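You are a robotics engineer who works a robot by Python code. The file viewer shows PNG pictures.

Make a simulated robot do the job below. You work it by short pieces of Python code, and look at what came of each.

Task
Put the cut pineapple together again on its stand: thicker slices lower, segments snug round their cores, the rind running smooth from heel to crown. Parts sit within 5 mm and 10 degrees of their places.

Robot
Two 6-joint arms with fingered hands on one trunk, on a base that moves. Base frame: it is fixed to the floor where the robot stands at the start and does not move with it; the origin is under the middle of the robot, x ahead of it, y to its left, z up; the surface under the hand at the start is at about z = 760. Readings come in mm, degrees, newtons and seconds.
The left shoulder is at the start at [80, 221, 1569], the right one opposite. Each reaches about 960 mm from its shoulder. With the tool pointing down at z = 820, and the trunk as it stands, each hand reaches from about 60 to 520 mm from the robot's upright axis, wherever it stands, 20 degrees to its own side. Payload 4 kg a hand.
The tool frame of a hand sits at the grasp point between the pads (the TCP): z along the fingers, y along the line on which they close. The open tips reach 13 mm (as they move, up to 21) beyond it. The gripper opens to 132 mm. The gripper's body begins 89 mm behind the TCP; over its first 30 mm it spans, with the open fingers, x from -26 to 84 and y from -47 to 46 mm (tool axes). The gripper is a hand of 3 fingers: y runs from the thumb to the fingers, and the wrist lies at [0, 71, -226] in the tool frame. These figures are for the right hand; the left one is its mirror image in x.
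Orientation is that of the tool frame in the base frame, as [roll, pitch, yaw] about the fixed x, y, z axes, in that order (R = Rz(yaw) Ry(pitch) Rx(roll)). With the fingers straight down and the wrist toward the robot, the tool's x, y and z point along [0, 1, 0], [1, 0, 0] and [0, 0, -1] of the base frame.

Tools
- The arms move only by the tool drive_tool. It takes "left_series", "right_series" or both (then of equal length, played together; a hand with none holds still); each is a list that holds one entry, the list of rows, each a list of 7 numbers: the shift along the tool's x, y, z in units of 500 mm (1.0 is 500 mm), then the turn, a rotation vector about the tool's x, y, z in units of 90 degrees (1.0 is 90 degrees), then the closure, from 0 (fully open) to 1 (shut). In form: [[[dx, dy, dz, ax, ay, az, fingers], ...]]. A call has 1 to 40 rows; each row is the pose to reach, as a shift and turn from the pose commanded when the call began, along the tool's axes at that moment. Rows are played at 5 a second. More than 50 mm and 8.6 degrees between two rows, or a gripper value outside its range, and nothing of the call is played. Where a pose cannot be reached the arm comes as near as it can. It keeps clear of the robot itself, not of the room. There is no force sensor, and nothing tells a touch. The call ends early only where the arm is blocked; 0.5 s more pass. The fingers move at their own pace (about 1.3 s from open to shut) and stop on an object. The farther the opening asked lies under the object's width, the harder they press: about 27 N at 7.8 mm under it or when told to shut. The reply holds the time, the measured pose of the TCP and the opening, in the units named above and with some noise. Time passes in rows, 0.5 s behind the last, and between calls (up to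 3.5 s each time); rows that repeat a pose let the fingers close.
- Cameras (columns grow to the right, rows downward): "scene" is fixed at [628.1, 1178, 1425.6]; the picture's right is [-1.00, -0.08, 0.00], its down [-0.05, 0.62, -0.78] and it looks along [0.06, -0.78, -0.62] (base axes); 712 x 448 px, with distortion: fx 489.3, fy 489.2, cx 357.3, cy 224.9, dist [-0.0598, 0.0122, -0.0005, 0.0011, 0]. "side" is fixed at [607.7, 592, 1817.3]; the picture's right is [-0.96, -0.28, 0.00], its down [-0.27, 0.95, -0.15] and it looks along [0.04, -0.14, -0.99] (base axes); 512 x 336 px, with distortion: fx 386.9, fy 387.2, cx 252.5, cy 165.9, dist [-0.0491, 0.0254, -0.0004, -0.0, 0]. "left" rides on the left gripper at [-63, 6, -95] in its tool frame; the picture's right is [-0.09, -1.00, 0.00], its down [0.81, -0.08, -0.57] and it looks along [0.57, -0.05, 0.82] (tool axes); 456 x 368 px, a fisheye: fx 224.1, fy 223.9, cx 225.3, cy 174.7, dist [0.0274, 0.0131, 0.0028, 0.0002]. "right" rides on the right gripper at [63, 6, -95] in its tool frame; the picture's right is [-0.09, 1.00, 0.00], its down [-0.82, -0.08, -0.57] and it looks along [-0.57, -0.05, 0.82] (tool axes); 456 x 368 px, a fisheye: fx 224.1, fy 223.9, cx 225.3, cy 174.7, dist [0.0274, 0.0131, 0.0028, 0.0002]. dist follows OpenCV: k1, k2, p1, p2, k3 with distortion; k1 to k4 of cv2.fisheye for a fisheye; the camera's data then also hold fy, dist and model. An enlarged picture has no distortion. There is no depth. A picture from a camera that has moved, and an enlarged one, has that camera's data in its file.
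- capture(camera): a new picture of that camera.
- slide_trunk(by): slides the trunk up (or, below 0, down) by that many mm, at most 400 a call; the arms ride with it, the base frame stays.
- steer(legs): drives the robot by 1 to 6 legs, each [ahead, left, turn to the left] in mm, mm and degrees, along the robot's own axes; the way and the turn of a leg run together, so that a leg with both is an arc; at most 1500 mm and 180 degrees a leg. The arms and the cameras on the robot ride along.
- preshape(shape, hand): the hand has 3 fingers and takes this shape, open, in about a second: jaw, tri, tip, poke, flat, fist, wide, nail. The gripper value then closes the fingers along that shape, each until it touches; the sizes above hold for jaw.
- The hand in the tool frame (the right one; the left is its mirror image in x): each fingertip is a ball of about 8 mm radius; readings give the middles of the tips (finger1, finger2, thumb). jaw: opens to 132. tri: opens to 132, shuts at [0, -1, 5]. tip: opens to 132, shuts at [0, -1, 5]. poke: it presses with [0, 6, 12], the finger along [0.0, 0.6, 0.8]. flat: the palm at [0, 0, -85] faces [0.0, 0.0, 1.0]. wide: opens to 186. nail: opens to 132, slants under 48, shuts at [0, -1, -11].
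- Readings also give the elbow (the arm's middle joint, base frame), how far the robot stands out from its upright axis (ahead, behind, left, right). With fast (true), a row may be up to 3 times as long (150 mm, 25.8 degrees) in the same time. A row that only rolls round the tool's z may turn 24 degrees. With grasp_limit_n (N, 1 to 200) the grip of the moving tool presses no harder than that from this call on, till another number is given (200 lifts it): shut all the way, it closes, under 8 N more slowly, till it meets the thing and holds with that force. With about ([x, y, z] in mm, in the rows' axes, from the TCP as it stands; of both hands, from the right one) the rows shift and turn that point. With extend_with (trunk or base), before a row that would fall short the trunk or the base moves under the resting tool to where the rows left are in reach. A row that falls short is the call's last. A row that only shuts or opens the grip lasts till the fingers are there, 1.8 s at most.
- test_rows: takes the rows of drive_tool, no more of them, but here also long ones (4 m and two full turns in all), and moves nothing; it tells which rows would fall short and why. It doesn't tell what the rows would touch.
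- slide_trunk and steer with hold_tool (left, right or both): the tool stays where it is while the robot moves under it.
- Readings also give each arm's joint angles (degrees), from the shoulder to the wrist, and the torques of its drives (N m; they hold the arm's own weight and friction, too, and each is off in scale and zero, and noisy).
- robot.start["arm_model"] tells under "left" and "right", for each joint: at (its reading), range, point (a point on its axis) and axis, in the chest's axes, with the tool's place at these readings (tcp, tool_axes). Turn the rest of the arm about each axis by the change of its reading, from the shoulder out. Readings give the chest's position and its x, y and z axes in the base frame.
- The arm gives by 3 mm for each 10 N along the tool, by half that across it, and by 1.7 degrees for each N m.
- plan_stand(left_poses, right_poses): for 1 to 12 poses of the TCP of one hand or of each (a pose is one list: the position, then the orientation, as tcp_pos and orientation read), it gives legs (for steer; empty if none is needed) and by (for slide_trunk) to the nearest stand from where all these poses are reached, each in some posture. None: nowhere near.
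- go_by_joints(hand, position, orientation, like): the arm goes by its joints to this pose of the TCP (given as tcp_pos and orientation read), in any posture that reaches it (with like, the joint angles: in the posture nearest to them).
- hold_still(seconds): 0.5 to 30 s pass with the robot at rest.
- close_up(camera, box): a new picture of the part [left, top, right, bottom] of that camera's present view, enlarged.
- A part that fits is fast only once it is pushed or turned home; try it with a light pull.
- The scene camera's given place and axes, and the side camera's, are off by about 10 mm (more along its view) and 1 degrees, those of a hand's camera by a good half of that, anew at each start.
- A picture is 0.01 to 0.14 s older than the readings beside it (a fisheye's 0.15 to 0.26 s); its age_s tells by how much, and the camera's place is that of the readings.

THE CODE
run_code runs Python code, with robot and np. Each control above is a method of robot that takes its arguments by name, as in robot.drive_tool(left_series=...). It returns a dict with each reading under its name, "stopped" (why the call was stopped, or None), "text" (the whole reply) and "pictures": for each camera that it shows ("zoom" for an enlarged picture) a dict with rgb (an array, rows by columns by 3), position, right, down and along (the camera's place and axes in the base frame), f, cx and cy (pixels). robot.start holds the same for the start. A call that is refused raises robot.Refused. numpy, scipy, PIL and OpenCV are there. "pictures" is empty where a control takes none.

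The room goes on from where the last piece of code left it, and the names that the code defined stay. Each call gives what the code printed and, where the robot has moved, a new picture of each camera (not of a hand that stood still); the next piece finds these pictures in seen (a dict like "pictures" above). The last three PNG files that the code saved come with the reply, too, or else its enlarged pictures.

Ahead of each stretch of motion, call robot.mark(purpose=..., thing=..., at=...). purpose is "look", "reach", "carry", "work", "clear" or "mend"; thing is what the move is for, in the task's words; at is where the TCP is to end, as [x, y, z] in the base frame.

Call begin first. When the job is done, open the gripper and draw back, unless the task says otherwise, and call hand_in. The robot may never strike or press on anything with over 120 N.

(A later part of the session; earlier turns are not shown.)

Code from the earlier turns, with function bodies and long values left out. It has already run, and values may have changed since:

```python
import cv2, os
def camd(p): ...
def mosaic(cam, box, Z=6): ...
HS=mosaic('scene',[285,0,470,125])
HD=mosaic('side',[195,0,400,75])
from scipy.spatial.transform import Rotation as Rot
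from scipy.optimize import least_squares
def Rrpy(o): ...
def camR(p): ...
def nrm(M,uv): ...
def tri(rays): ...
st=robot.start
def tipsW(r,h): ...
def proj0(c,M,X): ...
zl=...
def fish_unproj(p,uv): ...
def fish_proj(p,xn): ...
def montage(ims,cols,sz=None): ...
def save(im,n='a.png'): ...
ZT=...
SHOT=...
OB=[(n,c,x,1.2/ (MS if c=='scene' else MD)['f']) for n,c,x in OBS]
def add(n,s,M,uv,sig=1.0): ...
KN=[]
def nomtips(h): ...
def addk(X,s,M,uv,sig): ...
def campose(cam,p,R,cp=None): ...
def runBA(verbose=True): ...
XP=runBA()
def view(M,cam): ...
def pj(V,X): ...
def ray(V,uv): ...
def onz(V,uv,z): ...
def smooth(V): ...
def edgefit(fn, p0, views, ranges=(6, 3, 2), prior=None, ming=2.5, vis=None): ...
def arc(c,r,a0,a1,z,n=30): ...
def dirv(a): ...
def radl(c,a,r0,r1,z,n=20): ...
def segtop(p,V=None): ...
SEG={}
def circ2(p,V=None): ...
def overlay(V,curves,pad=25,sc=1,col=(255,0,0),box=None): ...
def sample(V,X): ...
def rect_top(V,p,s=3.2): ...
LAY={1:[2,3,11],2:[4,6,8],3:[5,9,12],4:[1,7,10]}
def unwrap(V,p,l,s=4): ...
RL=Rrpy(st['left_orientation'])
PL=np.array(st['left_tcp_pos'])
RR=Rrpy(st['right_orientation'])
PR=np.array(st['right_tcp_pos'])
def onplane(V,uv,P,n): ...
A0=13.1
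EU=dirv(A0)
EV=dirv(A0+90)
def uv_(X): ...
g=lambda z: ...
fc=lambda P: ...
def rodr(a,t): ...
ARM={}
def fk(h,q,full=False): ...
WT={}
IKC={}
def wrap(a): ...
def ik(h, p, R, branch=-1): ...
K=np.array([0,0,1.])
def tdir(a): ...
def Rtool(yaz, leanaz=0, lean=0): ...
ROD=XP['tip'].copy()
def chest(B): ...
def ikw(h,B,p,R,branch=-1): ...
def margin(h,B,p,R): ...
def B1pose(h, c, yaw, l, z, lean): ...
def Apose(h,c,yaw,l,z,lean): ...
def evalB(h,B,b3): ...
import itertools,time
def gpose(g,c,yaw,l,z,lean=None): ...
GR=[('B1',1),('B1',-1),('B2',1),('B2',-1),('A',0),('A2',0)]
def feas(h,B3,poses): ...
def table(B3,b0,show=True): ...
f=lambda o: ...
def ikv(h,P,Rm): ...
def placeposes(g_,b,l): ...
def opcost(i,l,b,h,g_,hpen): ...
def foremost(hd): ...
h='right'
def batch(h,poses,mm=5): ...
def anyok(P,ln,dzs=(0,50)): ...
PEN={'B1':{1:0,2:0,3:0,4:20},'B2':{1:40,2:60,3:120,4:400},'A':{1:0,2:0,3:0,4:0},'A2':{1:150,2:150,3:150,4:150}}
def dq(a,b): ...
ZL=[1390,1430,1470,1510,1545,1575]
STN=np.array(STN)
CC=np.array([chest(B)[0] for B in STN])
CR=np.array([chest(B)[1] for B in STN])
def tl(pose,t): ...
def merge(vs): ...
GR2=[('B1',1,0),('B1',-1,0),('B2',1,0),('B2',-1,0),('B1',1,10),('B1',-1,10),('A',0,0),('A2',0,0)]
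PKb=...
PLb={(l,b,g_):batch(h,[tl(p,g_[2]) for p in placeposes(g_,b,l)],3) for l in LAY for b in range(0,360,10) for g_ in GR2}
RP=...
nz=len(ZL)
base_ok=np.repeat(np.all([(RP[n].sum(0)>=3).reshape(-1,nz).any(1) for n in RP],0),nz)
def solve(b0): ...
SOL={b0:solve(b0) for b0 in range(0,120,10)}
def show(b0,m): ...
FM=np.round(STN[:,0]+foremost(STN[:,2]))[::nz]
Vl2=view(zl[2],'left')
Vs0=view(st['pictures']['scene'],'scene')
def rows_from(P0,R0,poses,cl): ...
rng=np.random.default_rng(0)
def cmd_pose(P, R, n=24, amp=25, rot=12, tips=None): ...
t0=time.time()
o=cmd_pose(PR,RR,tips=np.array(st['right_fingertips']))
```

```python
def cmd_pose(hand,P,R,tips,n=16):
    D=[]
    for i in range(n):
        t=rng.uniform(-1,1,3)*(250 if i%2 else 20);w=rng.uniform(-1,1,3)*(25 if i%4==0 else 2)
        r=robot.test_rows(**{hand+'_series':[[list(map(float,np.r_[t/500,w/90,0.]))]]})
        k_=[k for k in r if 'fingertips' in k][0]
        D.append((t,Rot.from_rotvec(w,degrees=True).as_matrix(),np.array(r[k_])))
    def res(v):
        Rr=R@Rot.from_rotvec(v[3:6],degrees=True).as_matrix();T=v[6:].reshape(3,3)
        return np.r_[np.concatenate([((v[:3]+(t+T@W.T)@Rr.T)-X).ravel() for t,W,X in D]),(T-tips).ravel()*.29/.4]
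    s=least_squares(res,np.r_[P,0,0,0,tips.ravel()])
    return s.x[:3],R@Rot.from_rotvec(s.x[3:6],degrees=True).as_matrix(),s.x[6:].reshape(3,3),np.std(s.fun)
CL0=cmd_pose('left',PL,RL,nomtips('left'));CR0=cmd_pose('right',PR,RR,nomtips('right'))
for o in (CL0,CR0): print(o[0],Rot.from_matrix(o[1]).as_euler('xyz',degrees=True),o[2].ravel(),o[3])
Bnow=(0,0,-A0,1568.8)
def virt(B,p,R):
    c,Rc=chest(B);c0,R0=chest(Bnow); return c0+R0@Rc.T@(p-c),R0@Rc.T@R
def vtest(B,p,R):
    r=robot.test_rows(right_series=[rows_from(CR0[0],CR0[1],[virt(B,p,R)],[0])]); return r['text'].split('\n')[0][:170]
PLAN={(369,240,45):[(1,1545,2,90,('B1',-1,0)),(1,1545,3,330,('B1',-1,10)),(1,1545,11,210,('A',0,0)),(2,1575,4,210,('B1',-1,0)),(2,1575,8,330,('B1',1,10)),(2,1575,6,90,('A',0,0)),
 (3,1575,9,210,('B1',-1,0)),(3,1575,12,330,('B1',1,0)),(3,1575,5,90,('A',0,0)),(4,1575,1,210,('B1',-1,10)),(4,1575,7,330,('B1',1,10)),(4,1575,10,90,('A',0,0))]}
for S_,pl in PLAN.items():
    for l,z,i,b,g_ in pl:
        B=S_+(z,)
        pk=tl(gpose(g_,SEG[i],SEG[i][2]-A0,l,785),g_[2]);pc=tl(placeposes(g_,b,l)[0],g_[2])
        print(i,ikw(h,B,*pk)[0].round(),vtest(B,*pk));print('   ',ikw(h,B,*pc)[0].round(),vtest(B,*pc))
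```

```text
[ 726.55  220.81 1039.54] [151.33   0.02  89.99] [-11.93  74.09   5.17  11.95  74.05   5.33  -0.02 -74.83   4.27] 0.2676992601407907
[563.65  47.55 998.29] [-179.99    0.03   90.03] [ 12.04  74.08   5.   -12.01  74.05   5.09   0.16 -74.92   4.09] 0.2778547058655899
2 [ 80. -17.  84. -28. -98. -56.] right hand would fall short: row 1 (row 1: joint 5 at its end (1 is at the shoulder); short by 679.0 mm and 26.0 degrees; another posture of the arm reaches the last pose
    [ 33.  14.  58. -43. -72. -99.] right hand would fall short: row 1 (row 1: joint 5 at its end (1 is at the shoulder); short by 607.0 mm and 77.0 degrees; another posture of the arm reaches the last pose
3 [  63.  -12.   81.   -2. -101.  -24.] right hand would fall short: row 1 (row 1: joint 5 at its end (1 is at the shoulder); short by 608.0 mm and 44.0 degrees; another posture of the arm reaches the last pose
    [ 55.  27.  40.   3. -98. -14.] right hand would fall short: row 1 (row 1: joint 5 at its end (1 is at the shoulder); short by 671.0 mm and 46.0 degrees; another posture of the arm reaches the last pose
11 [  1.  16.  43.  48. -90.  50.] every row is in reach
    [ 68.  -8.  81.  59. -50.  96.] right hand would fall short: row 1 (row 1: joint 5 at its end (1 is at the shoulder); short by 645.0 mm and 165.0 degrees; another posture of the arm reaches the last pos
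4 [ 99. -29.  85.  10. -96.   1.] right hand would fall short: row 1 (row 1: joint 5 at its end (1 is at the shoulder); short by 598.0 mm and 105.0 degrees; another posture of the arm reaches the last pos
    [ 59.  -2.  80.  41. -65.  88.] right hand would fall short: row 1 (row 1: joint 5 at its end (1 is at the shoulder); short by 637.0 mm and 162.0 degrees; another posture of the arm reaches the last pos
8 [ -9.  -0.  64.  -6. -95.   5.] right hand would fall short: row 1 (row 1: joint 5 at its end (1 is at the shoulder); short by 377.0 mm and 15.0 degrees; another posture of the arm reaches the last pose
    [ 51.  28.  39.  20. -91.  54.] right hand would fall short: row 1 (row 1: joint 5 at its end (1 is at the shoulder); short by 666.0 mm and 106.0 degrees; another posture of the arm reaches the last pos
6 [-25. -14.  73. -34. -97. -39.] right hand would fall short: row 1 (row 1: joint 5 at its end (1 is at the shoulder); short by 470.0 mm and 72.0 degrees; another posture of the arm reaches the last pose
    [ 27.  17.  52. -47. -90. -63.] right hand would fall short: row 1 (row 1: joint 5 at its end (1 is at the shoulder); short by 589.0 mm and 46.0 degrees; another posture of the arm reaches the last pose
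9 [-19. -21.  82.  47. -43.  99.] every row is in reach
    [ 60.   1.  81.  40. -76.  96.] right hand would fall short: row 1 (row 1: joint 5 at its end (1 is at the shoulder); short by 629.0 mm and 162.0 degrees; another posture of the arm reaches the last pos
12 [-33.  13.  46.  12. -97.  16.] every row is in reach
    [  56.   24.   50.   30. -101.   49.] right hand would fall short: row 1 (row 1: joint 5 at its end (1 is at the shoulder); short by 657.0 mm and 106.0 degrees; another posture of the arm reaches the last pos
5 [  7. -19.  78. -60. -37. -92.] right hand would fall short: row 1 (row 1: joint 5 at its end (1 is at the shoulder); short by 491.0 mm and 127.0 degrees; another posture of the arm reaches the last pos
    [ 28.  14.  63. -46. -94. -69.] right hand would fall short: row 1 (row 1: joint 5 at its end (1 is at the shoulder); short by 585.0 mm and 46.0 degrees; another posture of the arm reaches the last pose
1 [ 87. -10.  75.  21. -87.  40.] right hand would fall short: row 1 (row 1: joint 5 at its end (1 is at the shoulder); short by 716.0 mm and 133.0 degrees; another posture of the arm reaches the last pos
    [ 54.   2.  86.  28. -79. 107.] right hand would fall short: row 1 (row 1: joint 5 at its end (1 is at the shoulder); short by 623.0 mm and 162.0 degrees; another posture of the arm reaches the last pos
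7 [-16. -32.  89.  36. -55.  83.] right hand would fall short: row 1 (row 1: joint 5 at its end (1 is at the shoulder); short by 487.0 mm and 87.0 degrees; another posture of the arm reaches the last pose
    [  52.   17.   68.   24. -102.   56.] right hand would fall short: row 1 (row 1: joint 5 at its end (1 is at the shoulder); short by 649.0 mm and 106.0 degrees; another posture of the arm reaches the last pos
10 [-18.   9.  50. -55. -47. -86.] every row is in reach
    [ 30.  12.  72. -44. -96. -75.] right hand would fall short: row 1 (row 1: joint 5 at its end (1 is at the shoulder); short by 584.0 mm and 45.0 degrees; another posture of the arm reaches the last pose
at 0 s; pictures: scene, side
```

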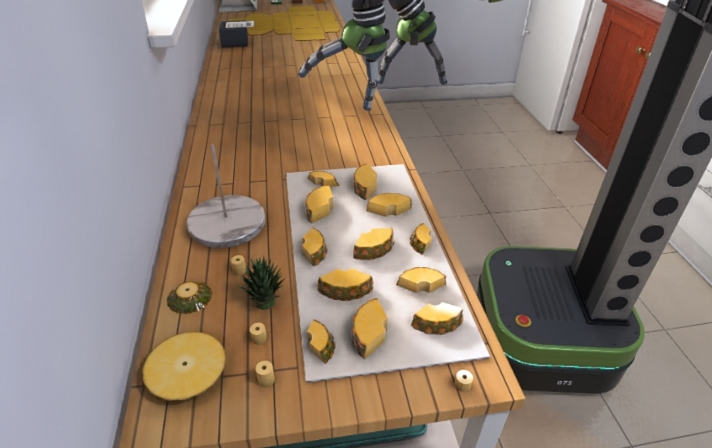

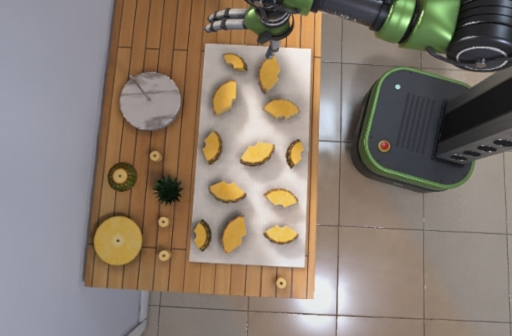

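```python
ZL=[1530,1550,1570];nz=3
def stand_from_sh(su,sv,hd): c,s=np.cos(np.radians(hd)),np.sin(np.radians(hd)); return su-(80*c+221*s),sv-(80*s-221*c),hd
SH=[(su,sv) for su in (520,540,560,580,600) for sv in range(60,301,20)]
STN=np.array([stand_from_sh(su,sv,35)+(z,) for su,sv in SH for z in ZL]);CC=np.array([chest(B)[0] for B in STN]);CR=np.array([chest(B)[1] for B in STN])
def batch(h,poses,mm=3):
    ok=np.ones(len(STN),bool);q0=None
    for p,R in poses:
        Pc=np.einsum('nij,ni->nj',CR,p-CC);Rc=CR.transpose(0,2,1)@R
        q,D,ez=ikv(h,Pc,Rc); rg=ARM[h]['rng']
        rho=np.linalg.norm((Pc+Rc@WT[h]-IKC[h]['S'])[:,:2],axis=1)
        m=np.minimum(q-rg[:,0],rg[:,1]-q).min(1)
        ok&=(m>mm)&(D<710)&(np.abs(q[:,4])>20)&(rho>110)
        if q0 is None: q0=q
        else: ok&=np.abs(q[:,5]-q0[:,5])<60
    return ok,q0
PKb={(i,g_):batch(h,[tl(gpose(g_,SEG[i],SEG[i][2]-A0,l,785+dz),g_[2]) for dz in (0,50)],4) for l in LAY for i in LAY[l] for g_ in GR2}
PLb={(l,b,g_):batch(h,[tl(p,g_[2]) for p in placeposes(g_,b,l)],4) for l in LAY for b in range(0,360,10) for g_ in GR2}
base_ok=np.ones(len(STN),bool)
PEN['B2']={1:80,2:100,3:160,4:400}
SOL={b0:solve(b0) for b0 in range(60,120,10)}
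FM=np.round(STN[:,0]+foremost(STN[:,2]))[::nz]
c=sorted([(sum(SOL[b0][1][l][0][:,n].min() for l in LAY),b0,n) for b0 in SOL if SOL[b0][1] for n in range(len(STN))])
seen_=0
for x in c[:7]:
    t,b0,n=x;print(round(t),'b0',b0,'shoulder',SH[n//nz],STN[n],FM[n//nz])
    for l in LAY:
        C,OP=SOL[b0][1][l];pm,bs,gs=OP[C[:,n].argmin()]
        print('  ',l,''.join(f' | S{i}->{b} {g_[0]}{g_[1]:+d}/{g_[2]} J7 {PKb[i,g_][1][n,5]:.0f}>{PLb[l,b,g_][1][n,5]:.0f}' for i,b,g_ in zip(pm,bs,gs)))
```

```text
1980 b0 90 shoulder (600, 120) [ 407.71  255.15   35.   1570.  ] 728.0
   1  | S3->330 B1-1/10 J7 -20>-13 | S11->210 B1-1/0 J7 29>84 | S2->90 A2+0/0 J7 126>88
   2  | S8->330 B1+1/10 J7 9>58 | S6->90 B1+1/0 J7 -11>-40 | S4->210 A+0/0 J7 20>108
   3  | S9->210 B1-1/0 J7 108>98 | S12->330 B1+1/0 J7 19>53 | S5->90 A+0/0 J7 -87>-68
   4  | S7->210 B1-1/10 J7 46>110 | S1->330 B1+1/10 J7 92>59 | S10->90 A+0/0 J7 -85>-74
2002 b0 80 shoulder (580, 140) [ 387.71  275.15   35.   1550.  ] 708.0
   1  | S2->80 B1-1/0 J7 -55>-90 | S3->320 B1-1/10 J7 -23>-6 | S11->200 A+0/0 J7 49>105
   2  | S4->200 B1-1/0 J7 3>102 | S8->320 B1+1/10 J7 4>64 | S6->80 A+0/0 J7 -42>-59
   3  | S9->200 B1-1/0 J7 103>108 | S12->320 B1+1/10 J7 20>64 | S5->80 A+0/0 J7 -98>-65
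   4  | S7->200 B1-1/10 J7 37>119 | S1->320 B1+1/10 J7 95>66 | S10->80 A+0/0 J7 -93>-70
2025 b0 100 shoulder (560, 120) [ 367.71  255.15   35.   1570.  ] 688.0
   1  | S3->340 B2-1/0 J7 131>141 | S11->220 B1-1/0 J7 25>75 | S2->100 A2+0/0 J7 141>77
   2  | S6->100 B1+1/0 J7 -19>-48 | S8->340 B1-1/10 J7 -61>-18 | S4->220 A+0/0 J7 33>100
   3  | S9->220 B1-1/0 J7 99>90 | S12->340 B1+1/0 J7 14>42 | S5->100 A+0/0 J7 -94>-75
   4  | S1->220 B1-1/10 J7 46>100 | S7->340 B1+1/10 J7 82>49 | S10->100 A+0/0 J7 -86>-81
2034 b0 80 shoulder (600, 160) [ 407.71  295.15   35.   1570.  ] 728.0
   1  | S2->80 B1-1/0 J7 -59>-90 | S3->320 B1-1/10 J7 -28>-9 | S11->200 A+0/0 J7 47>96
   2  | S4->200 B1-1/0 J7 -9>95 | S8->320 B1+1/10 J7 5>61 | S6->80 A+0/0 J7 -37>-59
   3  | S9->200 B1-1/0 J7 101>103 | S12->320 B1+1/0 J7 19>56 | S5->80 A+0/0 J7 -92>-65
   4  | S7->200 B1-1/0 J7 28>106 | S1->320 B1+1/10 J7 87>63 | S10->80 A+0/0 J7 -89>-70
2036 b0 90 shoulder (580, 120) [ 387.71  255.15   35.   1570.  ] 708.0
   1  | S11->210 B1-1/0 J7 27>85 | S2->90 B1-1/0 J7 -50>-92 | S3->330 A2+0/0 J7 -147>-144
   2  | S8->330 B1+1/10 J7 7>57 | S6->90 B1+1/0 J7 -15>-40 | S4->210 A+0/0 J7 27>109
   3  | S9->210 B1-1/0 J7 103>99 | S12->330 B1+1/0 J7 17>52 | S5->90 A+0/0 J7 -91>-68
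   4  | S1->210 B1-1/10 J7 44>110 | S7->330 B1+1/10 J7 88>59 | S10->90 A+0/0 J7 -86>-74
2036 b0 90 shoulder (580, 100) [ 387.71  235.15   35.   1570.  ] 708.0
   1  | S11->210 B1-1/0 J7 27>88 | S2->90 B1-1/0 J7 -46>-90 | S3->330 A2+0/0 J7 -141>-141
   2  | S8->330 B1+1/10 J7 8>59 | S6->90 B1+1/0 J7 -13>-37 | S4->210 A+0/0 J7 30>113
   3  | S9->210 B1-1/0 J7 105>101 | S12->330 B1+1/10 J7 19>58 | S5->90 A+0/0 J7 -89>-66
   4  | S1->210 B1-1/10 J7 47>113 | S7->330 B1+1/10 J7 92>61 | S10->90 A+0/0 J7 -82>-72
2038 b0 80 shoulder (580, 120) [ 387.71  255.15   35.   1570.  ] 708.0
   1  | S3->320 B1-1/10 J7 -19>-5 | S11->200 B1-1/0 J7 27>96 | S2->80 A2+0/0 J7 134>95
   2  | S8->320 B1+1/10 J7 7>64 | S6->80 B1+1/0 J7 -15>-31 | S4->200 A+0/0 J7 27>124
   3  | S9->200 B1-1/0 J7 103>108 | S12->320 B1+1/0 J7 17>60 | S5->80 A+0/0 J7 -91>-60
   4  | S1->200 B1-1/10 J7 44>120 | S7->320 B1+1/10 J7 88>67 | S10->80 A+0/0 J7 -86>-66
at 0 s; pictures: none, as the robot has not moved
```

```python
STAND=stand_from_sh(580,140,40);print(STAND)
robot.mark(purpose='reach',thing='heel of the pineapple',at=[923,733,780])
r=robot.steer(legs=[[0,0,53.1]]);print(r['text'])
```

```text
(np.float64(376.6603828097566), np.float64(257.872813154371), 40)
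clock: 3.0
left_tcp_pos: [251.0, 718.4, 1037.0]
left_orientation: [151.5, 0.1, 143.9]
left_gripper_width: 132.1
left_shape: jaw
left_fingertips: [[-11.8, 73.6, 5.0], [13.3, 74.8, 4.6], [0.0, -75.3, 4.4]]
left_joint angles: [0.0, 36.6, 0.0, 56.7, 0.1, -104.6, 0.0]
left_joint torques: [0.75, 20.56, 0.69, 7.02, -0.13, -0.13, 0.08]
left_elbow: [18.3, 397.7, 1296.2]
right_tcp_pos: [295.9, 485.9, 996.0]
right_orientation: [-179.8, 0.1, 144.0]
right_gripper_width: 131.8
right_shape: jaw
right_fingertips: [[12.0, 74.1, 5.0], [-12.7, 73.8, 4.8], [-0.5, -75.0, 4.4]]
right_joint angles: [-26.0, 43.2, 0.0, 36.7, 18.1, -115.7, 28.6]
right_joint torques: [-0.4, 19.93, 1.2, 7.36, 0.28, -0.62, -0.2]
right_elbow: [273.8, 211.0, 1322.4]
trunk travel left (down, up): [-821.0, 19.0]
robot x, y, heading: [-0.7, -0.4, 53.8]
stands out: [807.0, 290.0, 293.0, 316.0]
chest position: [3.0, 5.1, 1568.4]
chest axes: [[0.59, 0.8074, -0.0037], [-0.8074, 0.59, -0.0003], [0.0019, 0.0031, 1.0]]
at 3 s; pictures: scene, right, left, side
```

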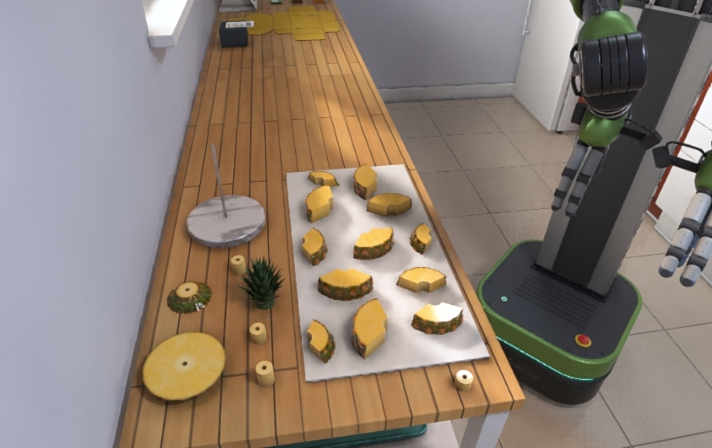

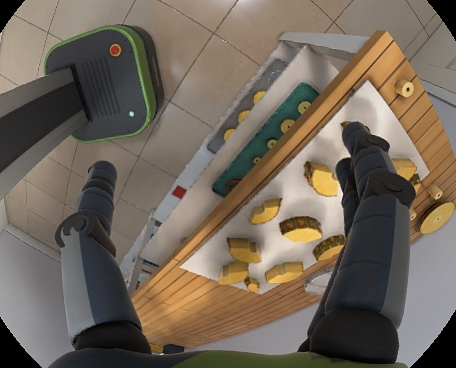

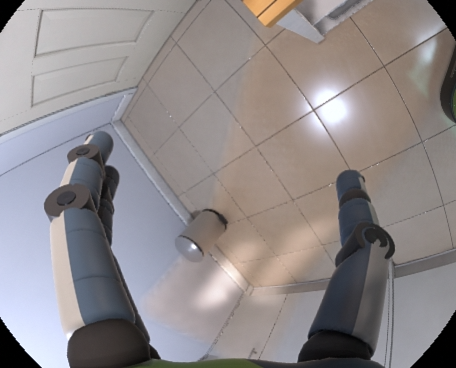

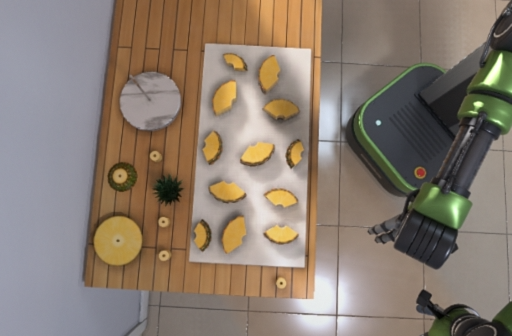

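```python
R1=r
u1=robot.close_up(camera='right',box=[230,15,390,175])['pictures']['zoom']
u2=robot.close_up(camera='right',box=[150,100,290,240])['pictures']['zoom']
u3=robot.close_up(camera='right',box=[105,180,215,290])['pictures']['zoom']
u4=robot.close_up(camera='left',box=[240,0,390,80])['pictures']['zoom']
u5=robot.close_up(camera='right',box=[255,20,335,100])['pictures']['zoom']
u6=robot.close_up(camera='right',box=[195,70,290,165])['pictures']['zoom']
save(montage([x['rgb'] for x in (u1,u2,u3,u4,u5,u6)],3))
```

```text
at 3 s; pictures: a.png
```

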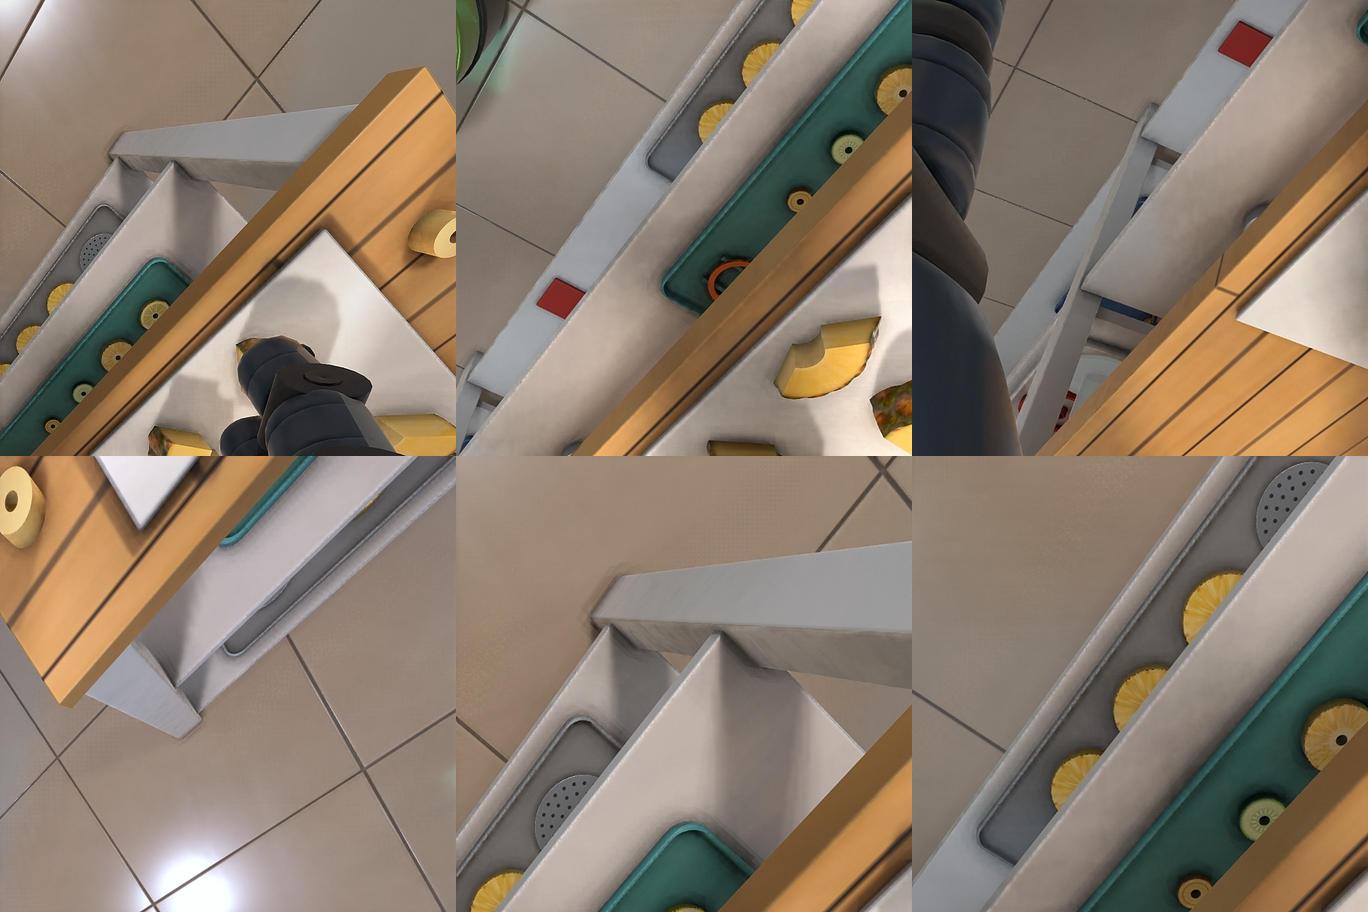

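```python
Vu5=view(u5,'right');Vu4=view(u4,'left');Vu3=view(u3,'right')
for V,uv in [(Vu5,(136,163)),(Vu5,(163,121)),(Vu4,(200,266)),(Vu4,(182,283)),(Vu3,(240,104))]: print('leg foot',uv_(onz(V,uv,0)))
for uu in (550,560): print('low shelf z',[onplane(Vu5,uv,EU*uu,EU)[2].round() for uv in [(152,172),(60,290),(265,178)]])
ZL=np.arange(1230,1580,40);nz=len(ZL)
GR2=[('B1',1,0),('B1',-1,0),('B2',1,0),('B2',-1,0),('B1',1,10),('B1',-1,10),('A',0,0),('A2',0,0)]
PEN={'B1':{1:0,2:0,3:0,4:20},'B2':{1:50,2:70,3:130,4:400},'A':{1:0,2:0,3:0,4:0},'A2':{1:120,2:120,3:120,4:120}}
def mp(A,B): return (A[:,:,None]+B[None]).min(1)
def search(hd,SV,hands,b0s):
    global STN,CC,CR
    su=538-foremost(abs(hd))+80*np.cos(np.radians(hd))+221*np.sin(np.radians(hd))
    STN=np.array([stand_from_sh(su,sv,hd)+(z,) for sv in SV for z in ZL]);CC=np.array([chest(B)[0] for B in STN]);CR=np.array([chest(B)[1] for B in STN])
    dz=np.abs(STN[:,3][:,None]-STN[:,3]);dv=np.abs(STN[:,1][:,None]-STN[:,1])
    T=(dz>0)*70+.3*dz+(dv>0)*220+.3*dv
    PK={(i,hh,g_):batch(hh,[tl(gpose(g_,SEG[i],SEG[i][2]-A0,l,785+d),g_[2]) for d in (0,50)],3) for l in LAY for i in LAY[l] for g_ in GR2 for hh in hands}
    out=[]
    for b0 in b0s:
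        PL_={(l,b,hh,g_):batch(hh,[tl(p,g_[2]) for p in placeposes(g_,b,l)],3) for l in LAY for b in (b0,b0+120,b0+240) for g_ in GR2 for hh in hands}
        def opm(i,l,b,gs):
            opts=[(hh,g_) for hh in hands for g_ in gs];M=[]
            for hh,g_ in opts:
                o1,q1=PK[i,hh,g_];o2,q2=PL_[l,b,hh,g_]
                d7=np.abs(q1[:,5][:,None]-q2[:,5]); sgn=np.sign(q1[:,5])[:,None]!=np.sign(q2[:,5])
                c=T*1.2+np.maximum(d7,70)+sgn*np.where(d7>170,400,80)+PEN[g_[0]][l]+(g_[2]>0)*{1:50,2:30,3:0,4:-10}[l]+(hh=='left')*50+(200 if g_[0]=='A' and len(gs)>2 else 0)
                M.append(np.where(o1[:,None]&o2,c,1e5))
            M=np.array(M);return M.min(0),M.argmin(0),opts
        val=np.zeros(len(STN));hist=[[] for _ in STN]
        for l in LAY:
            cache={};best=np.full(len(STN),1e9);bh=[None]*len(STN)
            for k1 in range(3):
              for s in (1,-1):
                bs=[b0+(120*k1+s*120*j)%360 for j in range(3)]
                for pm in itertools.permutations(LAY[l]):
                    v=val;tr=[]
                    for i,b,gs in zip(pm,bs,[GR2[:7],[('B1',s,0),('B1',s,10),('B2',s,0),GR2[6]],GR2[6:]]):
                        key=(i,b,tuple(gs))
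                        if key not in cache: cache[key]=opm(i,l,b,gs)
                        M,Ar,opts=cache[key];X=v[:,None]+T;a0=X.argmin(0);X=X.min(0)[:,None]+M;a1=X.argmin(0);v=X.min(0);tr.append((a0,a1,Ar,opts,i,b))
                    for n in np.where(v<best)[0]:
                        m=n;seq=[]
                        for a0,a1,Ar,opts,i,b in tr[::-1]:
                            p=a1[m];hh,g_=opts[Ar[p,m]]
                            seq.append(f'S{i}>{b%360} {hh[0]}{g_[0]}{g_[1]:+d}/{g_[2]} [{SV[p//nz]},{ZL[p%nz]}]{PK[i,hh,g_][1][p,5]:.0f}>'+(f'[{SV[m//nz]},{ZL[m%nz]}]' if m!=p else '')+f'{PL_[l,b,hh,g_][1][m,5]:.0f}');m=a0[p]
                        bh[n]=hist[m]+[' | '.join(seq[::-1])]
                    best=np.minimum(best,v)
            val=best;hist=bh
        out.append((val.min(),b0,hist[val.argmin()]))
    out.sort(key=lambda x:x[0]);return su,out
for hd,SV,hands in [(0,[-150,-100,-50,0,50,100,150,200],('left','right')),(20,[-50,0,50,100,150,200],('left','right')),(45,[0,50,100,150,200,250],('right',)),(60,[0,50,100,150,200,250],('right',)),(75,[-50,0,40,80,120,160,200],('right',)),(82,[-80,-40,0,40,80,120,160,200],('right',)),(90,[-80,-40,0,40,80,120,160,200],('right',))]:
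    su,o=search(hd,SV,hands,range(0,120,10));print('hd',hd,'su',round(su),'cost',round(o[0][0]),'b0',o[0][1],[(round(x[0]),x[1]) for x in o[1:4]]);print('\n'.join('    '+s for s in o[0][2]))
```

```text
leg foot [563.63 587.04]
leg foot [561.27 629.1 ]
leg foot [553.78 587.95]
leg foot [551.99 625.24]
leg foot [ 563.03 -715.89]
low shelf z [np.float64(162.0), np.float64(135.0), np.float64(456.0)]
low shelf z [np.float64(113.0), np.float64(85.0), np.float64(422.0)]
hd 0 su 353 cost 1898 b0 0 [(1932, 10), (1939, 20), (1955, 100)]
    S2>0 rB2-1/0 [50,1310]145>141 | S11>120 rB1+1/0 [50,1310]96>-73 | S3>240 rA2+0/0 [50,1350]-145>-59
    S6>120 rB1-1/0 [50,1350]-116>-135 | S8>0 rB2-1/0 [50,1350]95>142 | S4>240 rA+0/0 [50,1350]94>111
    S12>0 rB2-1/0 [50,1350]107>146 | S5>120 rB1+1/0 [50,1350]-113>-78 | S9>240 rA+0/0 [50,1350]131>116
    S1>240 rB1+1/10 [50,1350]140>154 | S7>0 rB2+1/0 [50,1350]-95>-135 | S10>120 rA+0/0 [50,1350]-126>-108
hd 20 su 383 cost 1714 b0 110 [(1717, 100), (1723, 0), (1735, 10)]
    S11>230 rB1+1/0 [150,1350]95>148 | S3>350 rB2+1/0 [150,1350]-121>-126 | S2>110 rA2+0/0 [150,1350]167>74
    S8>350 rB2-1/0 [150,1350]93>146 | S4>230 rB2-1/0 [150,1350]-111>-86 | S6>110 rA+0/0 [150,1350]-92>-101
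    S12>350 rB2-1/0 [150,1350]105>149 | S9>230 rB1-1/0 [150,1350]101>95 | S5>110 rA+0/0 [150,1350]-152>-106
    S1>230 rB1+1/10 [150,1350]127>156 | S7>350 rB2+1/0 [150,1350]-101>-136 | S10>110 rA+0/0 [150,1350]-137>-110
hd 45 su 430 cost 1470 b0 100 [(1490, 90), (1527, 110), (1612, 20)]
    S11>100 rB1+1/10 [100,1470]90>-51 | S2>340 rB2-1/0 [100,1470]114>152 | S3>220 rA2+0/0 [100,1470]-148>-41
    S6>100 rB1-1/0 [100,1470]-102>-111 | S8>340 rB2-1/0 [100,1470]86>158 | S4>220 rA+0/0 [100,1470]67>117
    S5>100 rB1+1/0 [100,1470]-103>-58 | S12>340 rB2-1/0 [100,1470]99>162 | S9>220 rA+0/0 [100,1470]117>123
    S1>220 rB1-1/10 [100,1470]66>107 | S7>340 rB1+1/10 [100,1470]73>51 | S10>100 rA+0/0 [100,1470]-113>-86
hd 60 su 459 cost 1243 b0 100 [(1244, 10), (1255, 20), (1320, 90)]
    S3>340 rB2-1/0 [150,1510]145>140 | S11>220 rB1-1/0 [150,1510]20>78 | S2>100 rA2+0/0 [150,1510]156>73
    S6>100 rB1+1/0 [150,1510]-42>-53 | S8>340 rB2-1/0 [150,1510]79>148 | S4>220 rA+0/0 [150,1510]52>106
    S5>100 rB1+1/0 [150,1510]-103>-61 | S12>340 rB2-1/0 [150,1510]94>153 | S9>220 rA+0/0 [150,1510]104>113
    S1>220 rB1+1/10 [150,1510]110>163 | S7>340 rB1+1/10 [150,1510]62>46 | S10>100 rA+0/0 [150,1510]-111>-88
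hd 75 su 487 cost 1298 b0 110 [(1300, 10), (1302, 0), (1309, 20)]
    S2>110 rB1-1/0 [120,1550]-45>-107 | S3>350 rB2-1/0 [120,1470]154>140 | S11>230 rA+0/0 [120,1470]54>96
    S8>350 rB2-1/0 [120,1470]89>144 | S4>230 rB1-1/0 [120,1550]27>74 | S6>110 rA+0/0 [120,1550]-54>-76
    S5>110 rB1+1/0 [120,1550]-92>-65 | S12>350 rB2-1/0 [120,1550]93>141 | S9>230 rA+0/0 [120,1550]106>101
    S1>230 rB1+1/10 [120,1550]108>153 | S7>350 rB1+1/10 [120,1550]69>38 | S10>110 rA+0/0 [120,1550]-93>-90
hd 82 su 498 cost 1383 b0 100 [(1432, 110), (1455, 30), (1456, 20)]
    S2>340 rB2+1/0 [40,1470]-106>-102 | S3>100 rB1+1/0 [40,1510]65>-38 | S11>220 rA2+0/0 [40,1510]-88>-35
    S6>100 rB1-1/0 [40,1510]-85>-104 | S8>340 rB2-1/0 [40,1510]90>166 | S4>220 rA+0/0 [40,1510]66>120
    S9>220 rB1-1/0 [40,1510]107>104 | S12>340 rB1+1/10 [40,1510]13>56 | S5>100 rA+0/0 [40,1510]-105>-74
    S1>220 rB1-1/10 [40,1510]68>112 | S7>340 rB1+1/10 [40,1510]89>59 | S10>100 rA+0/0 [40,1470]-102>-84
hd 90 su 511 cost 1372 b0 100 [(1382, 110), (1485, 20), (1498, 0)]
    S2>340 rB2+1/0 [40,1510]-100>-95 | S3>100 rB1+1/0 [40,1510]65>-39 | S11>220 rA2+0/0 [40,1510]-87>-35
    S6>100 rB1-1/0 [40,1510]-84>-104 | S8>340 rB2-1/0 [40,1510]91>167 | S4>220 rA+0/0 [40,1510]65>120
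    S9>220 rB1-1/0 [40,1510]109>104 | S12>340 rB1+1/10 [40,1510]14>57 | S5>100 rA+0/0 [40,1510]-104>-74
    S7>220 rB1-1/10 [40,1510]38>113 | S10>100 rB1-1/0 [40,1510]-141>-110 | S1>340 rA2+0/0 [40,1510]-60>-148
at 3 s; pictures: none, as the robot has not moved
```

```python
BD=mosaic('side',[335,50,500,215],Z=3);VB=view(BD,'side')
Rb=rodr(K,np.radians(53.8))
ims=[]
for z in (245,60):
    a,b=np.meshgrid(np.arange(-330,330,1.),np.arange(330,-330,-1.))
    X=np.stack([b,-a,np.full_like(a,z)],-1)@Rb.T
    im=sample(VB,X).copy()
    for t in range(-300,301,50):
        cv2.line(im,(330+t,0),(330+t,659),(255,255,0) if t else (255,0,0),1);cv2.line(im,(0,330+t),(659,330+t),(255,255,0) if t else (255,0,0),1)
    ims.append(im)
save(montage(ims,2))
ZL=np.array([1450,1480,1500,1520,1540,1560]);nz=len(ZL)
for hd in (65,70,75,80):
    su,o=search(hd,[60,80,100,120,140,160],('right',),[90,100,110,0,10]);print('hd',hd,'su',round(su),'cost',round(o[0][0]),'b0',o[0][1],[(round(x[0]),x[1]) for x in o[1:4]]);print('\n'.join('    '+s for s in o[0][2]))
```

```text
hd 65 su 468 cost 1240 b0 100 [(1246, 90), (1254, 110), (1279, 10)]
    S3>340 rB2-1/0 [160,1520]140>137 | S11>220 rB1-1/0 [160,1520]20>76 | S2>100 rA2+0/0 [160,1520]152>72
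    S8>340 rB2-1/0 [160,1520]78>146 | S4>220 rB1-1/0 [160,1520]24>82 | S6>100 rA+0/0 [160,1520]-63>-75
    S5>100 rB1+1/0 [160,1520]-103>-61 | S12>340 rB2-1/0 [160,1520]92>151 | S9>220 rA+0/0 [160,1520]100>110
    S1>220 rB1+1/10 [160,1520]107>161 | S7>340 rB1+1/10 [160,1520]60>45 | S10>100 rA+0/0 [160,1520]-109>-88
hd 70 su 478 cost 1171 b0 100 [(1233, 0), (1242, 110), (1290, 90)]
    S3>340 rB2-1/0 [100,1520]156>149 | S11>220 rB1-1/10 [100,1520]28>93 | S2>100 rA2+0/0 [100,1520]167>78
    S6>100 rB1+1/0 [100,1520]-33>-48 | S8>340 rB2-1/0 [100,1520]83>155 | S4>220 rA+0/0 [100,1520]56>111
    S9>220 rB1-1/0 [100,1520]97>96 | S12>340 rB1+1/10 [100,1520]8>48 | S5>100 rA+0/0 [100,1520]-114>-77
    S1>220 rB1-1/10 [100,1520]59>105 | S7>340 rB1+1/10 [100,1520]75>51 | S10>100 rA+0/0 [100,1520]-100>-83
hd 75 su 487 cost 1192 b0 100 [(1201, 110), (1294, 10), (1316, 0)]
    S3>340 rB2-1/0 [100,1500]157>152 | S11>220 rB1-1/0 [100,1500]26>86 | S2>100 rA2+0/0 [100,1500]166>81
    S8>340 rB2-1/0 [100,1500]86>157 | S4>220 rB1-1/0 [100,1500]36>91 | S6>100 rA+0/0 [100,1500]-59>-74
    S9>220 rB1-1/0 [100,1500]100>99 | S12>340 rB1+1/10 [100,1520]9>49 | S5>100 rA+0/0 [100,1520]-113>-78
    S1>220 rB1-1/10 [100,1520]59>105 | S7>340 rB1+1/10 [100,1520]76>52 | S10>100 rA+0/0 [100,1520]-100>-83
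hd 80 su 495 cost 1263 b0 100 [(1267, 110), (1328, 0), (1339, 10)]
    S3>340 rB2-1/0 [100,1520]154>150 | S11>220 rB1-1/0 [100,1520]25>83 | S2>100 rA2+0/0 [100,1520]164>80
    S8>340 rB2-1/0 [100,1520]84>156 | S4>220 rB1-1/0 [100,1520]33>89 | S6>100 rA+0/0 [100,1520]-56>-72
    S9>220 rB1-1/0 [100,1520]99>97 | S12>340 rB1+1/10 [100,1520]10>49 | S5>100 rA+0/0 [100,1520]-112>-78
    S7>220 rB1-1/10 [100,1520]25>105 | S10>100 rB1-1/10 [100,1520]-160>-121 | S1>340 rA2+0/0 [100,1520]-67>-154
at 3 s; pictures: a.png
```

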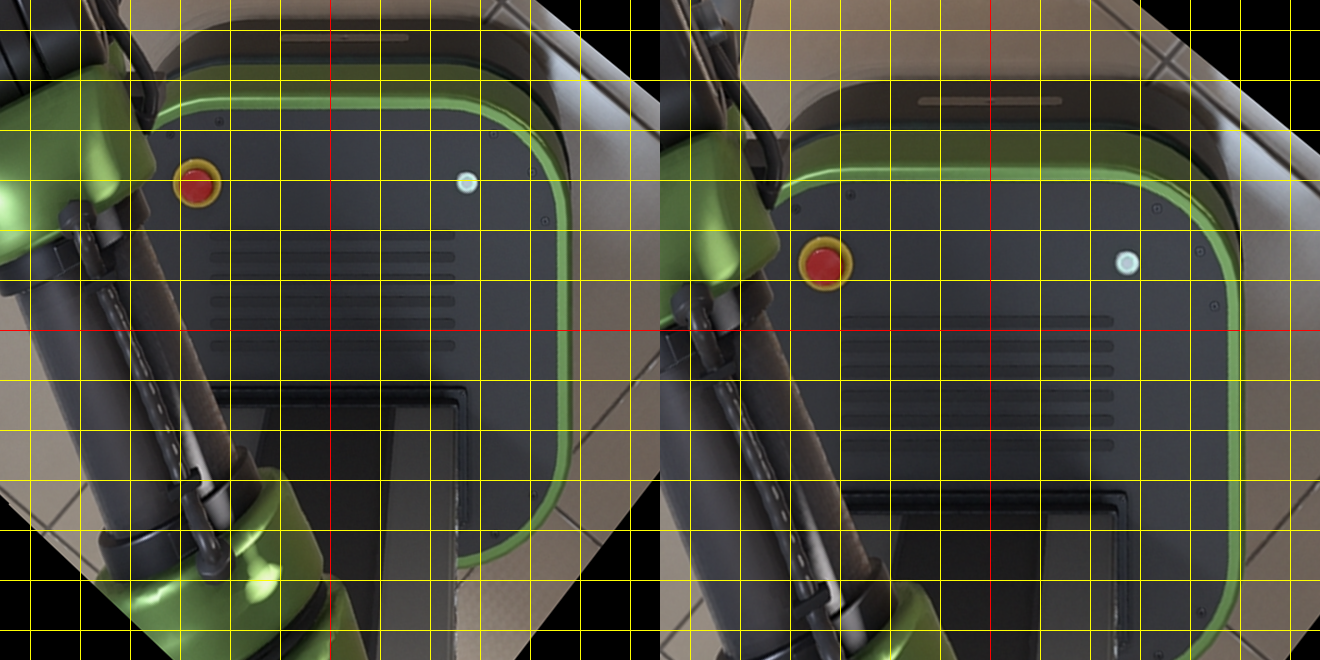

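```python
x,y,hd0=r['robot x, y, heading']
goal=255*EU+80*EV; th=75+A0-hd0
d=rodr(K,-np.radians(hd0+th/2))@(goal-np.array([x,y,0]))/np.sinc(th/360)
print(d,th)
robot.mark(purpose='reach',thing='heel of the pineapple',at=[923,733,780])
r=robot.steer(legs=[[float(d[0]),float(d[1]),float(th)]]);print(r['text']);print(uv_(np.array(r['robot x, y, heading'])))
```

```text
[ 207.11 -176.48    0.  ] 34.3
clock: 5.9
left_tcp_pos: [34.4, 870.9, 1037.9]
left_orientation: [151.4, 0.0, 178.0]
left_gripper_width: 132.1
left_shape: jaw
left_fingertips: [[-11.8, 73.6, 5.0], [13.3, 74.8, 4.6], [0.0, -75.3, 4.4]]
left_joint angles: [0.0, 36.6, 0.0, 56.8, 0.0, -104.7, 0.0]
left_joint torques: [0.25, 21.55, 0.29, 6.67, -0.05, -0.01, 0.04]
left_elbow: [24.0, 476.4, 1290.5]
right_tcp_pos: [201.4, 702.6, 997.2]
right_orientation: [-179.8, 0.1, 178.0]
right_gripper_width: 131.8
right_shape: jaw
right_fingertips: [[12.0, 74.1, 5.0], [-12.7, 73.8, 4.8], [-0.5, -75.0, 4.4]]
right_joint angles: [-26.0, 43.1, 0.0, 36.9, 18.2, -115.8, 28.6]
right_joint torques: [0.17, 21.16, 0.56, 6.51, 0.11, -0.43, -0.31]
right_elbow: [337.6, 471.0, 1319.6]
trunk travel left (down, up): [-822.0, 18.0]
robot x, y, heading: [232.5, 134.1, 87.9]
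stands out: [806.0, 290.0, 294.0, 315.0]
chest position: [228.7, 140.3, 1569.4]
chest axes: [[0.0352, 0.9994, -0.0029], [-0.9994, 0.0352, -0.0009], [-0.0008, 0.003, 1.0]]
[256.84  77.91]
at 6 s; pictures: scene, right, left, side
```

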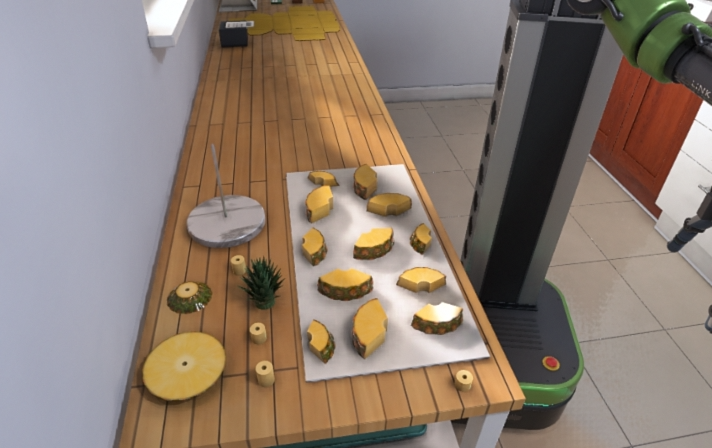

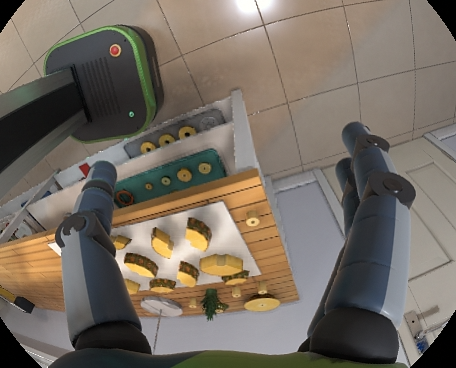

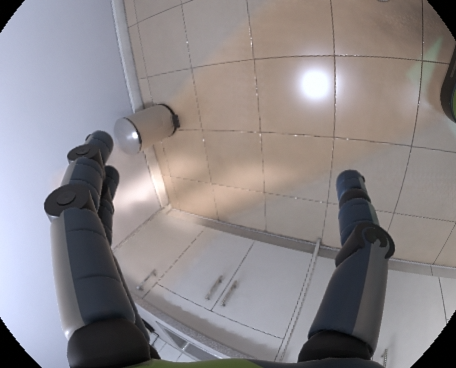

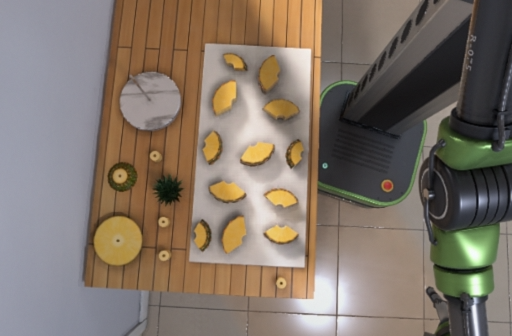

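```python
R2=r
CR2=cmd_pose('right',np.array(r['right_tcp_pos']),Rrpy(r['right_orientation']),nomtips('right'))
print(CR2[0],Rot.from_matrix(CR2[1]).as_euler('xyz',degrees=True),CR2[3])
p=r['pictures']['right'];print(CR2[1].T@(p['position']-CR2[0]), CR0[1].T@(st['pictures']['right']['position']-CR0[0]), CL0[1].T@(st['pictures']['left']['position']-CL0[0]))
print(CR2[1].T@camR(p),CR0[1].T@camR(st['pictures']['right']))
W2=[robot.close_up(camera='right',box=b)['pictures']['zoom'] for b in ([236,278,286,328],[172,280,222,330],[136,290,190,348],[215,190,275,250],[235,160,275,200],[205,255,265,315])]
save(montage([g(x) for x in W2],3))
```

```text
[202.39 700.75 998.02] [-179.93    0.04  178.01] 0.27935478034327044
Traceback (most recent call last):
  File "code26", line 5, in <module>
    p=r['pictures']['right'];print(CR2[1].T@(p['position']-CR2[0]), CR0[1].T@(st['pictures']['right']['position']-CR0[0]), CL0[1].T@(st['pictures']['left']['position']-CL0[0]))
      ~~~~~~~~~~~~~^^^^^^^^^
KeyError: 'right'
at 6 s; pictures: scene, side
```

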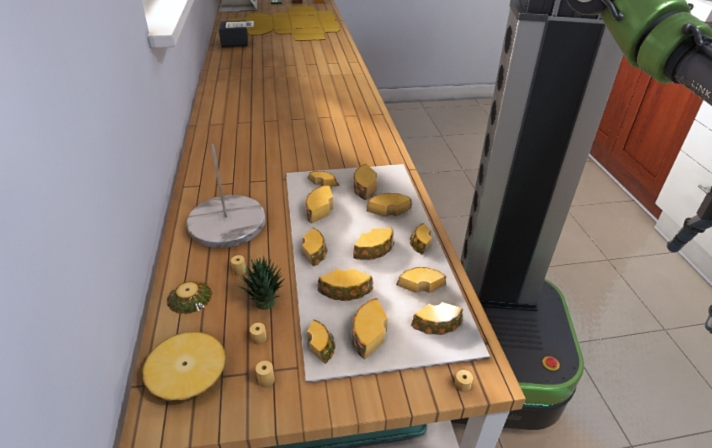

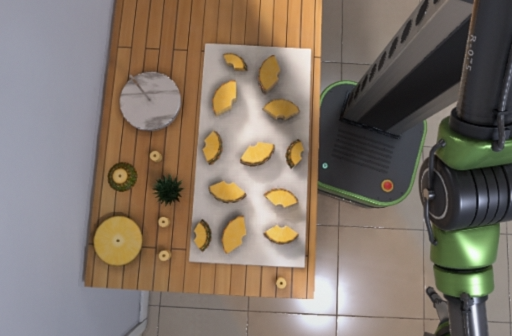

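```python
W2=[robot.close_up(camera='right',box=b)['pictures']['zoom'] for b in ([236,278,286,328],[172,280,222,330],[136,290,190,348],[215,190,275,250],[235,160,275,200],[205,255,265,315])]
p=W2[0];print(CR2[1].T@(p['position']-CR2[0]), CR0[1].T@(st['pictures']['right']['position']-CR0[0]), CL0[1].T@(st['pictures']['left']['position']-CL0[0]))
print(np.round(CR2[1].T@camR(p),4).tolist(),np.round(CR0[1].T@camR(st['pictures']['right']),4).tolist())
save(montage([g(x) for x in W2],3))
```

```text
[ 63.48   6.03 -93.32] [ 63.61   7.25 -92.74] [-61.85   7.16 -92.19]
[[-0.0912, -0.8142, -0.5734], [0.9958, -0.0741, -0.0533], [0.0009, -0.5759, 0.8175]] [[-0.092, -0.8144, -0.5729], [0.9958, -0.0747, -0.0536], [0.0008, -0.5754, 0.8179]]
at 6 s; pictures: a.png
```

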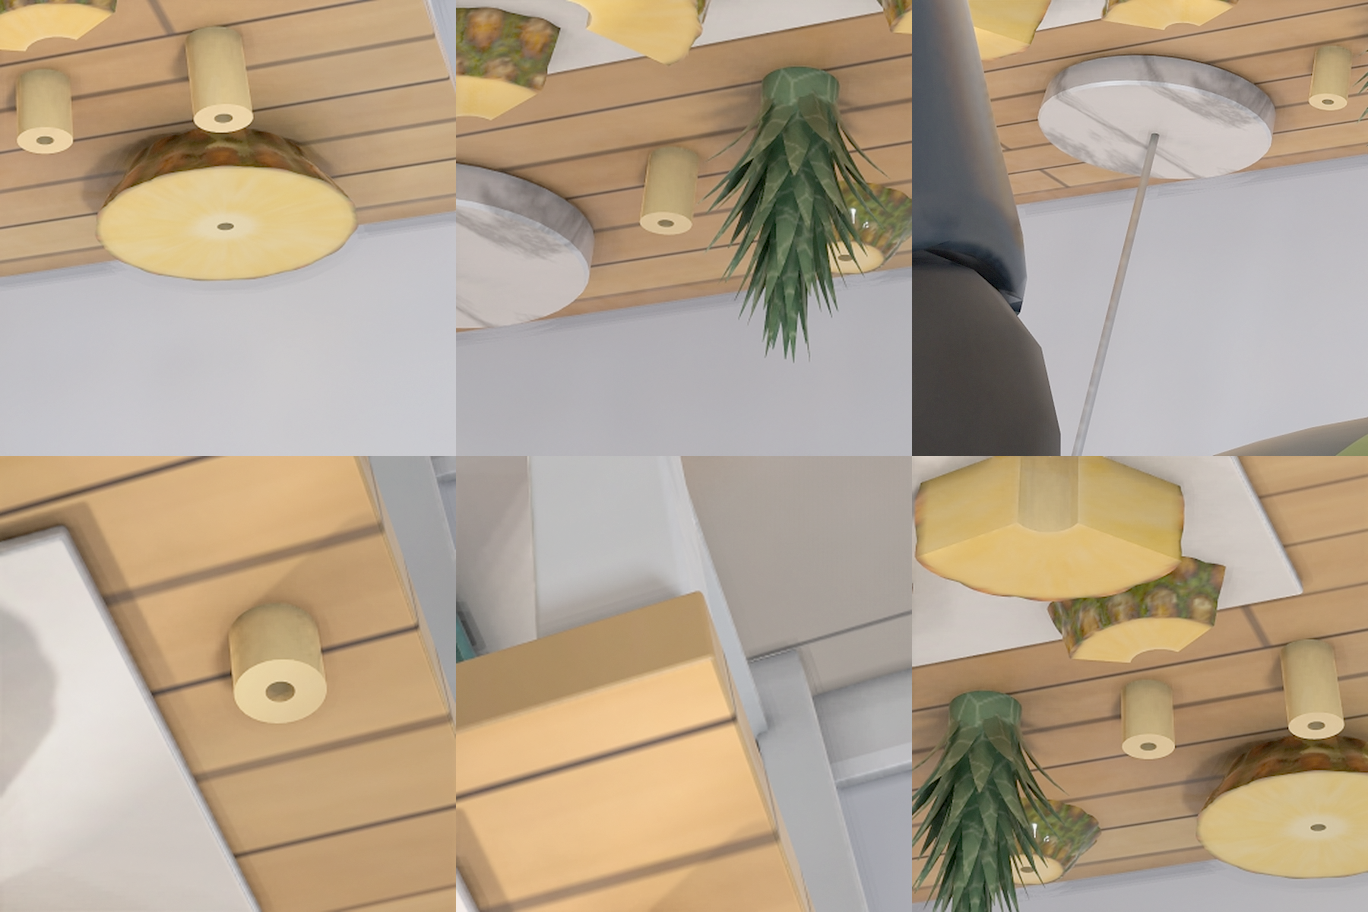

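```python
RM_=(CR2[1].T@camR(W2[0])+CR0[1].T@camR(st['pictures']['right']))/2; u_,s_,vt_=np.linalg.svd(RM_); RMNT=u_@vt_; TMNT=np.array([63,6,-95.])
def handpose(p):  # right hand pose from its camera's data
    R=camR(p)@RMNT.T; return np.array(p['position'])-R@TMNT,R
SHOT['R2']=('right',np.array(W2[0]['position']),camR(W2[0]))
add('heel','R2',W2[0],(225,226),.8);add('c3','R2',W2[0],(223,117.5),.8);add('c2','R2',W2[0],(44.5,140),.8)
add('c1','R2',W2[1],(665.5-456,222.5),.8);add('cap','R2',W2[1],(844-456,257.5),1);add('base','R2',W2[2],(1154.5-912,135),1.2);add('c1','R2',W2[2],(1328-912,101.5),.8)
add('c4','R2',W2[3],(280,691.5-456),1);add('tc','R2',W2[4],(713-456,654-456),2);add('b3','R2',W2[5],(1302-912,592-456),2)
PRc,RRc=handpose(st['pictures']['right']);PLc_=np.array(st['pictures']['left']['position'])-CL0[1]@np.array([-63,6,-95.])
print(PRc,PLc_)
TR=PRc+nomtips('right')@CR0[1].T;TL=PLc_+nomtips('left')@CL0[1].T
TRf=TR+.4*(PR-PRc);TLf=TL+.4*(PL-PLc_)
KN.clear()
addk(TL[0],'L0',ZT[0],(230,193),4);addk(TL[1],'L0',ZT[0],(277,342),4);addk(TL[2],'L0',ZT[1],(170,195),4)
addk(TR[0],'R0',ZT[2],(201,182),4);addk(TR[1],'R0',ZT[2],(153,331),4);addk(TR[2],'R0',ZT[3],(276,203),4)
addk(TLf[1],'scene',HS,(115,459),3);addk(TLf[2],'scene',HS,(501,660),3);addk(TRf[0],'scene',HS,(587,501),3);addk(TRf[2],'scene',HS,(961,504),3)
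addk(TLf[1],'side',HD,(88,186),3);addk(TLf[2],'side',HD,(452,344),3)
OB[:]=[o for o in OB if not(o[0][0]=='s' and o[0][-2:] in('_0','_3') and o[1] in('scene','side','L0','R0'))]
XPo=dict(XP);XP=runBA()
for n in ['b1','b4','tc','tip','base','heel','cap','c1','c3','c4']: print(n,XP[n],XP[n]-XPo[n])
```

```text
[564.89  48.18 996.01] [ 728.91  221.96 1037.64]
{'scene': array([ -1.64, -12.49, -10.47,   0.01,   1.33,  -0.2 ]), 'side': array([ 4.33,  1.39, -4.14, -0.22,  0.47, -0.06]), 'left': array([-3.2 , -4.98, -4.71,  0.05,  0.01, -0.45]), 'right': array([ 1.45,  0.39, -3.81,  0.05, -0.54,  0.11])} {'L0': array([-0.05,  0.  , -0.04, -0.02,  0.02,  0.02]), 'R0': array([ 0.  , -0.06,  0.14, -0.02, -0.02, -0.01]), 'R2': array([ 0.  ,  0.05, -0.01, -0.05,  0.01,  0.01])}
big []
[[ 0.23 -0.4  -0.16 -0.42  0.12  0.17 -0.44  0.46 -0.14  1.42 -0.32 -0.16]
 [-0.79  1.4  -0.39 -0.67  0.89 -0.49 -0.48 -0.51  0.35  0.18  0.01 -0.14]]
sd tip [0.72 0.78 0.72]
b1 [868.42 133.45 765.75] [-0.17  0.32 -1.38]
b4 [428.78 664.02 765.73] [-0.43  0.39 -1.33]
tc [382.22 737.64 759.71] [-0.61  0.54 -1.43]
tip [965.12 343.46 961.09] [ 0.33  0.18 -1.64]
base [965.11 343.47 780.83] [ 0.24  0.16 -2.  ]
heel [922.94 733.58 786.66] [ 0.25  0.56 -1.71]
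cap [975.42 568.87 780.45] [ 0.19  0.28 -1.78]
c1 [899.09 490.35 790.31] [ 0.15  0.46 -1.84]
c3 [793.27 735.08 794.65] [ 0.21  0.43 -1.77]
c4 [479.34 719.24 782.79] [-0.24  0.28 -1.31]
at 6 s; pictures: none, as the robot has not moved
```

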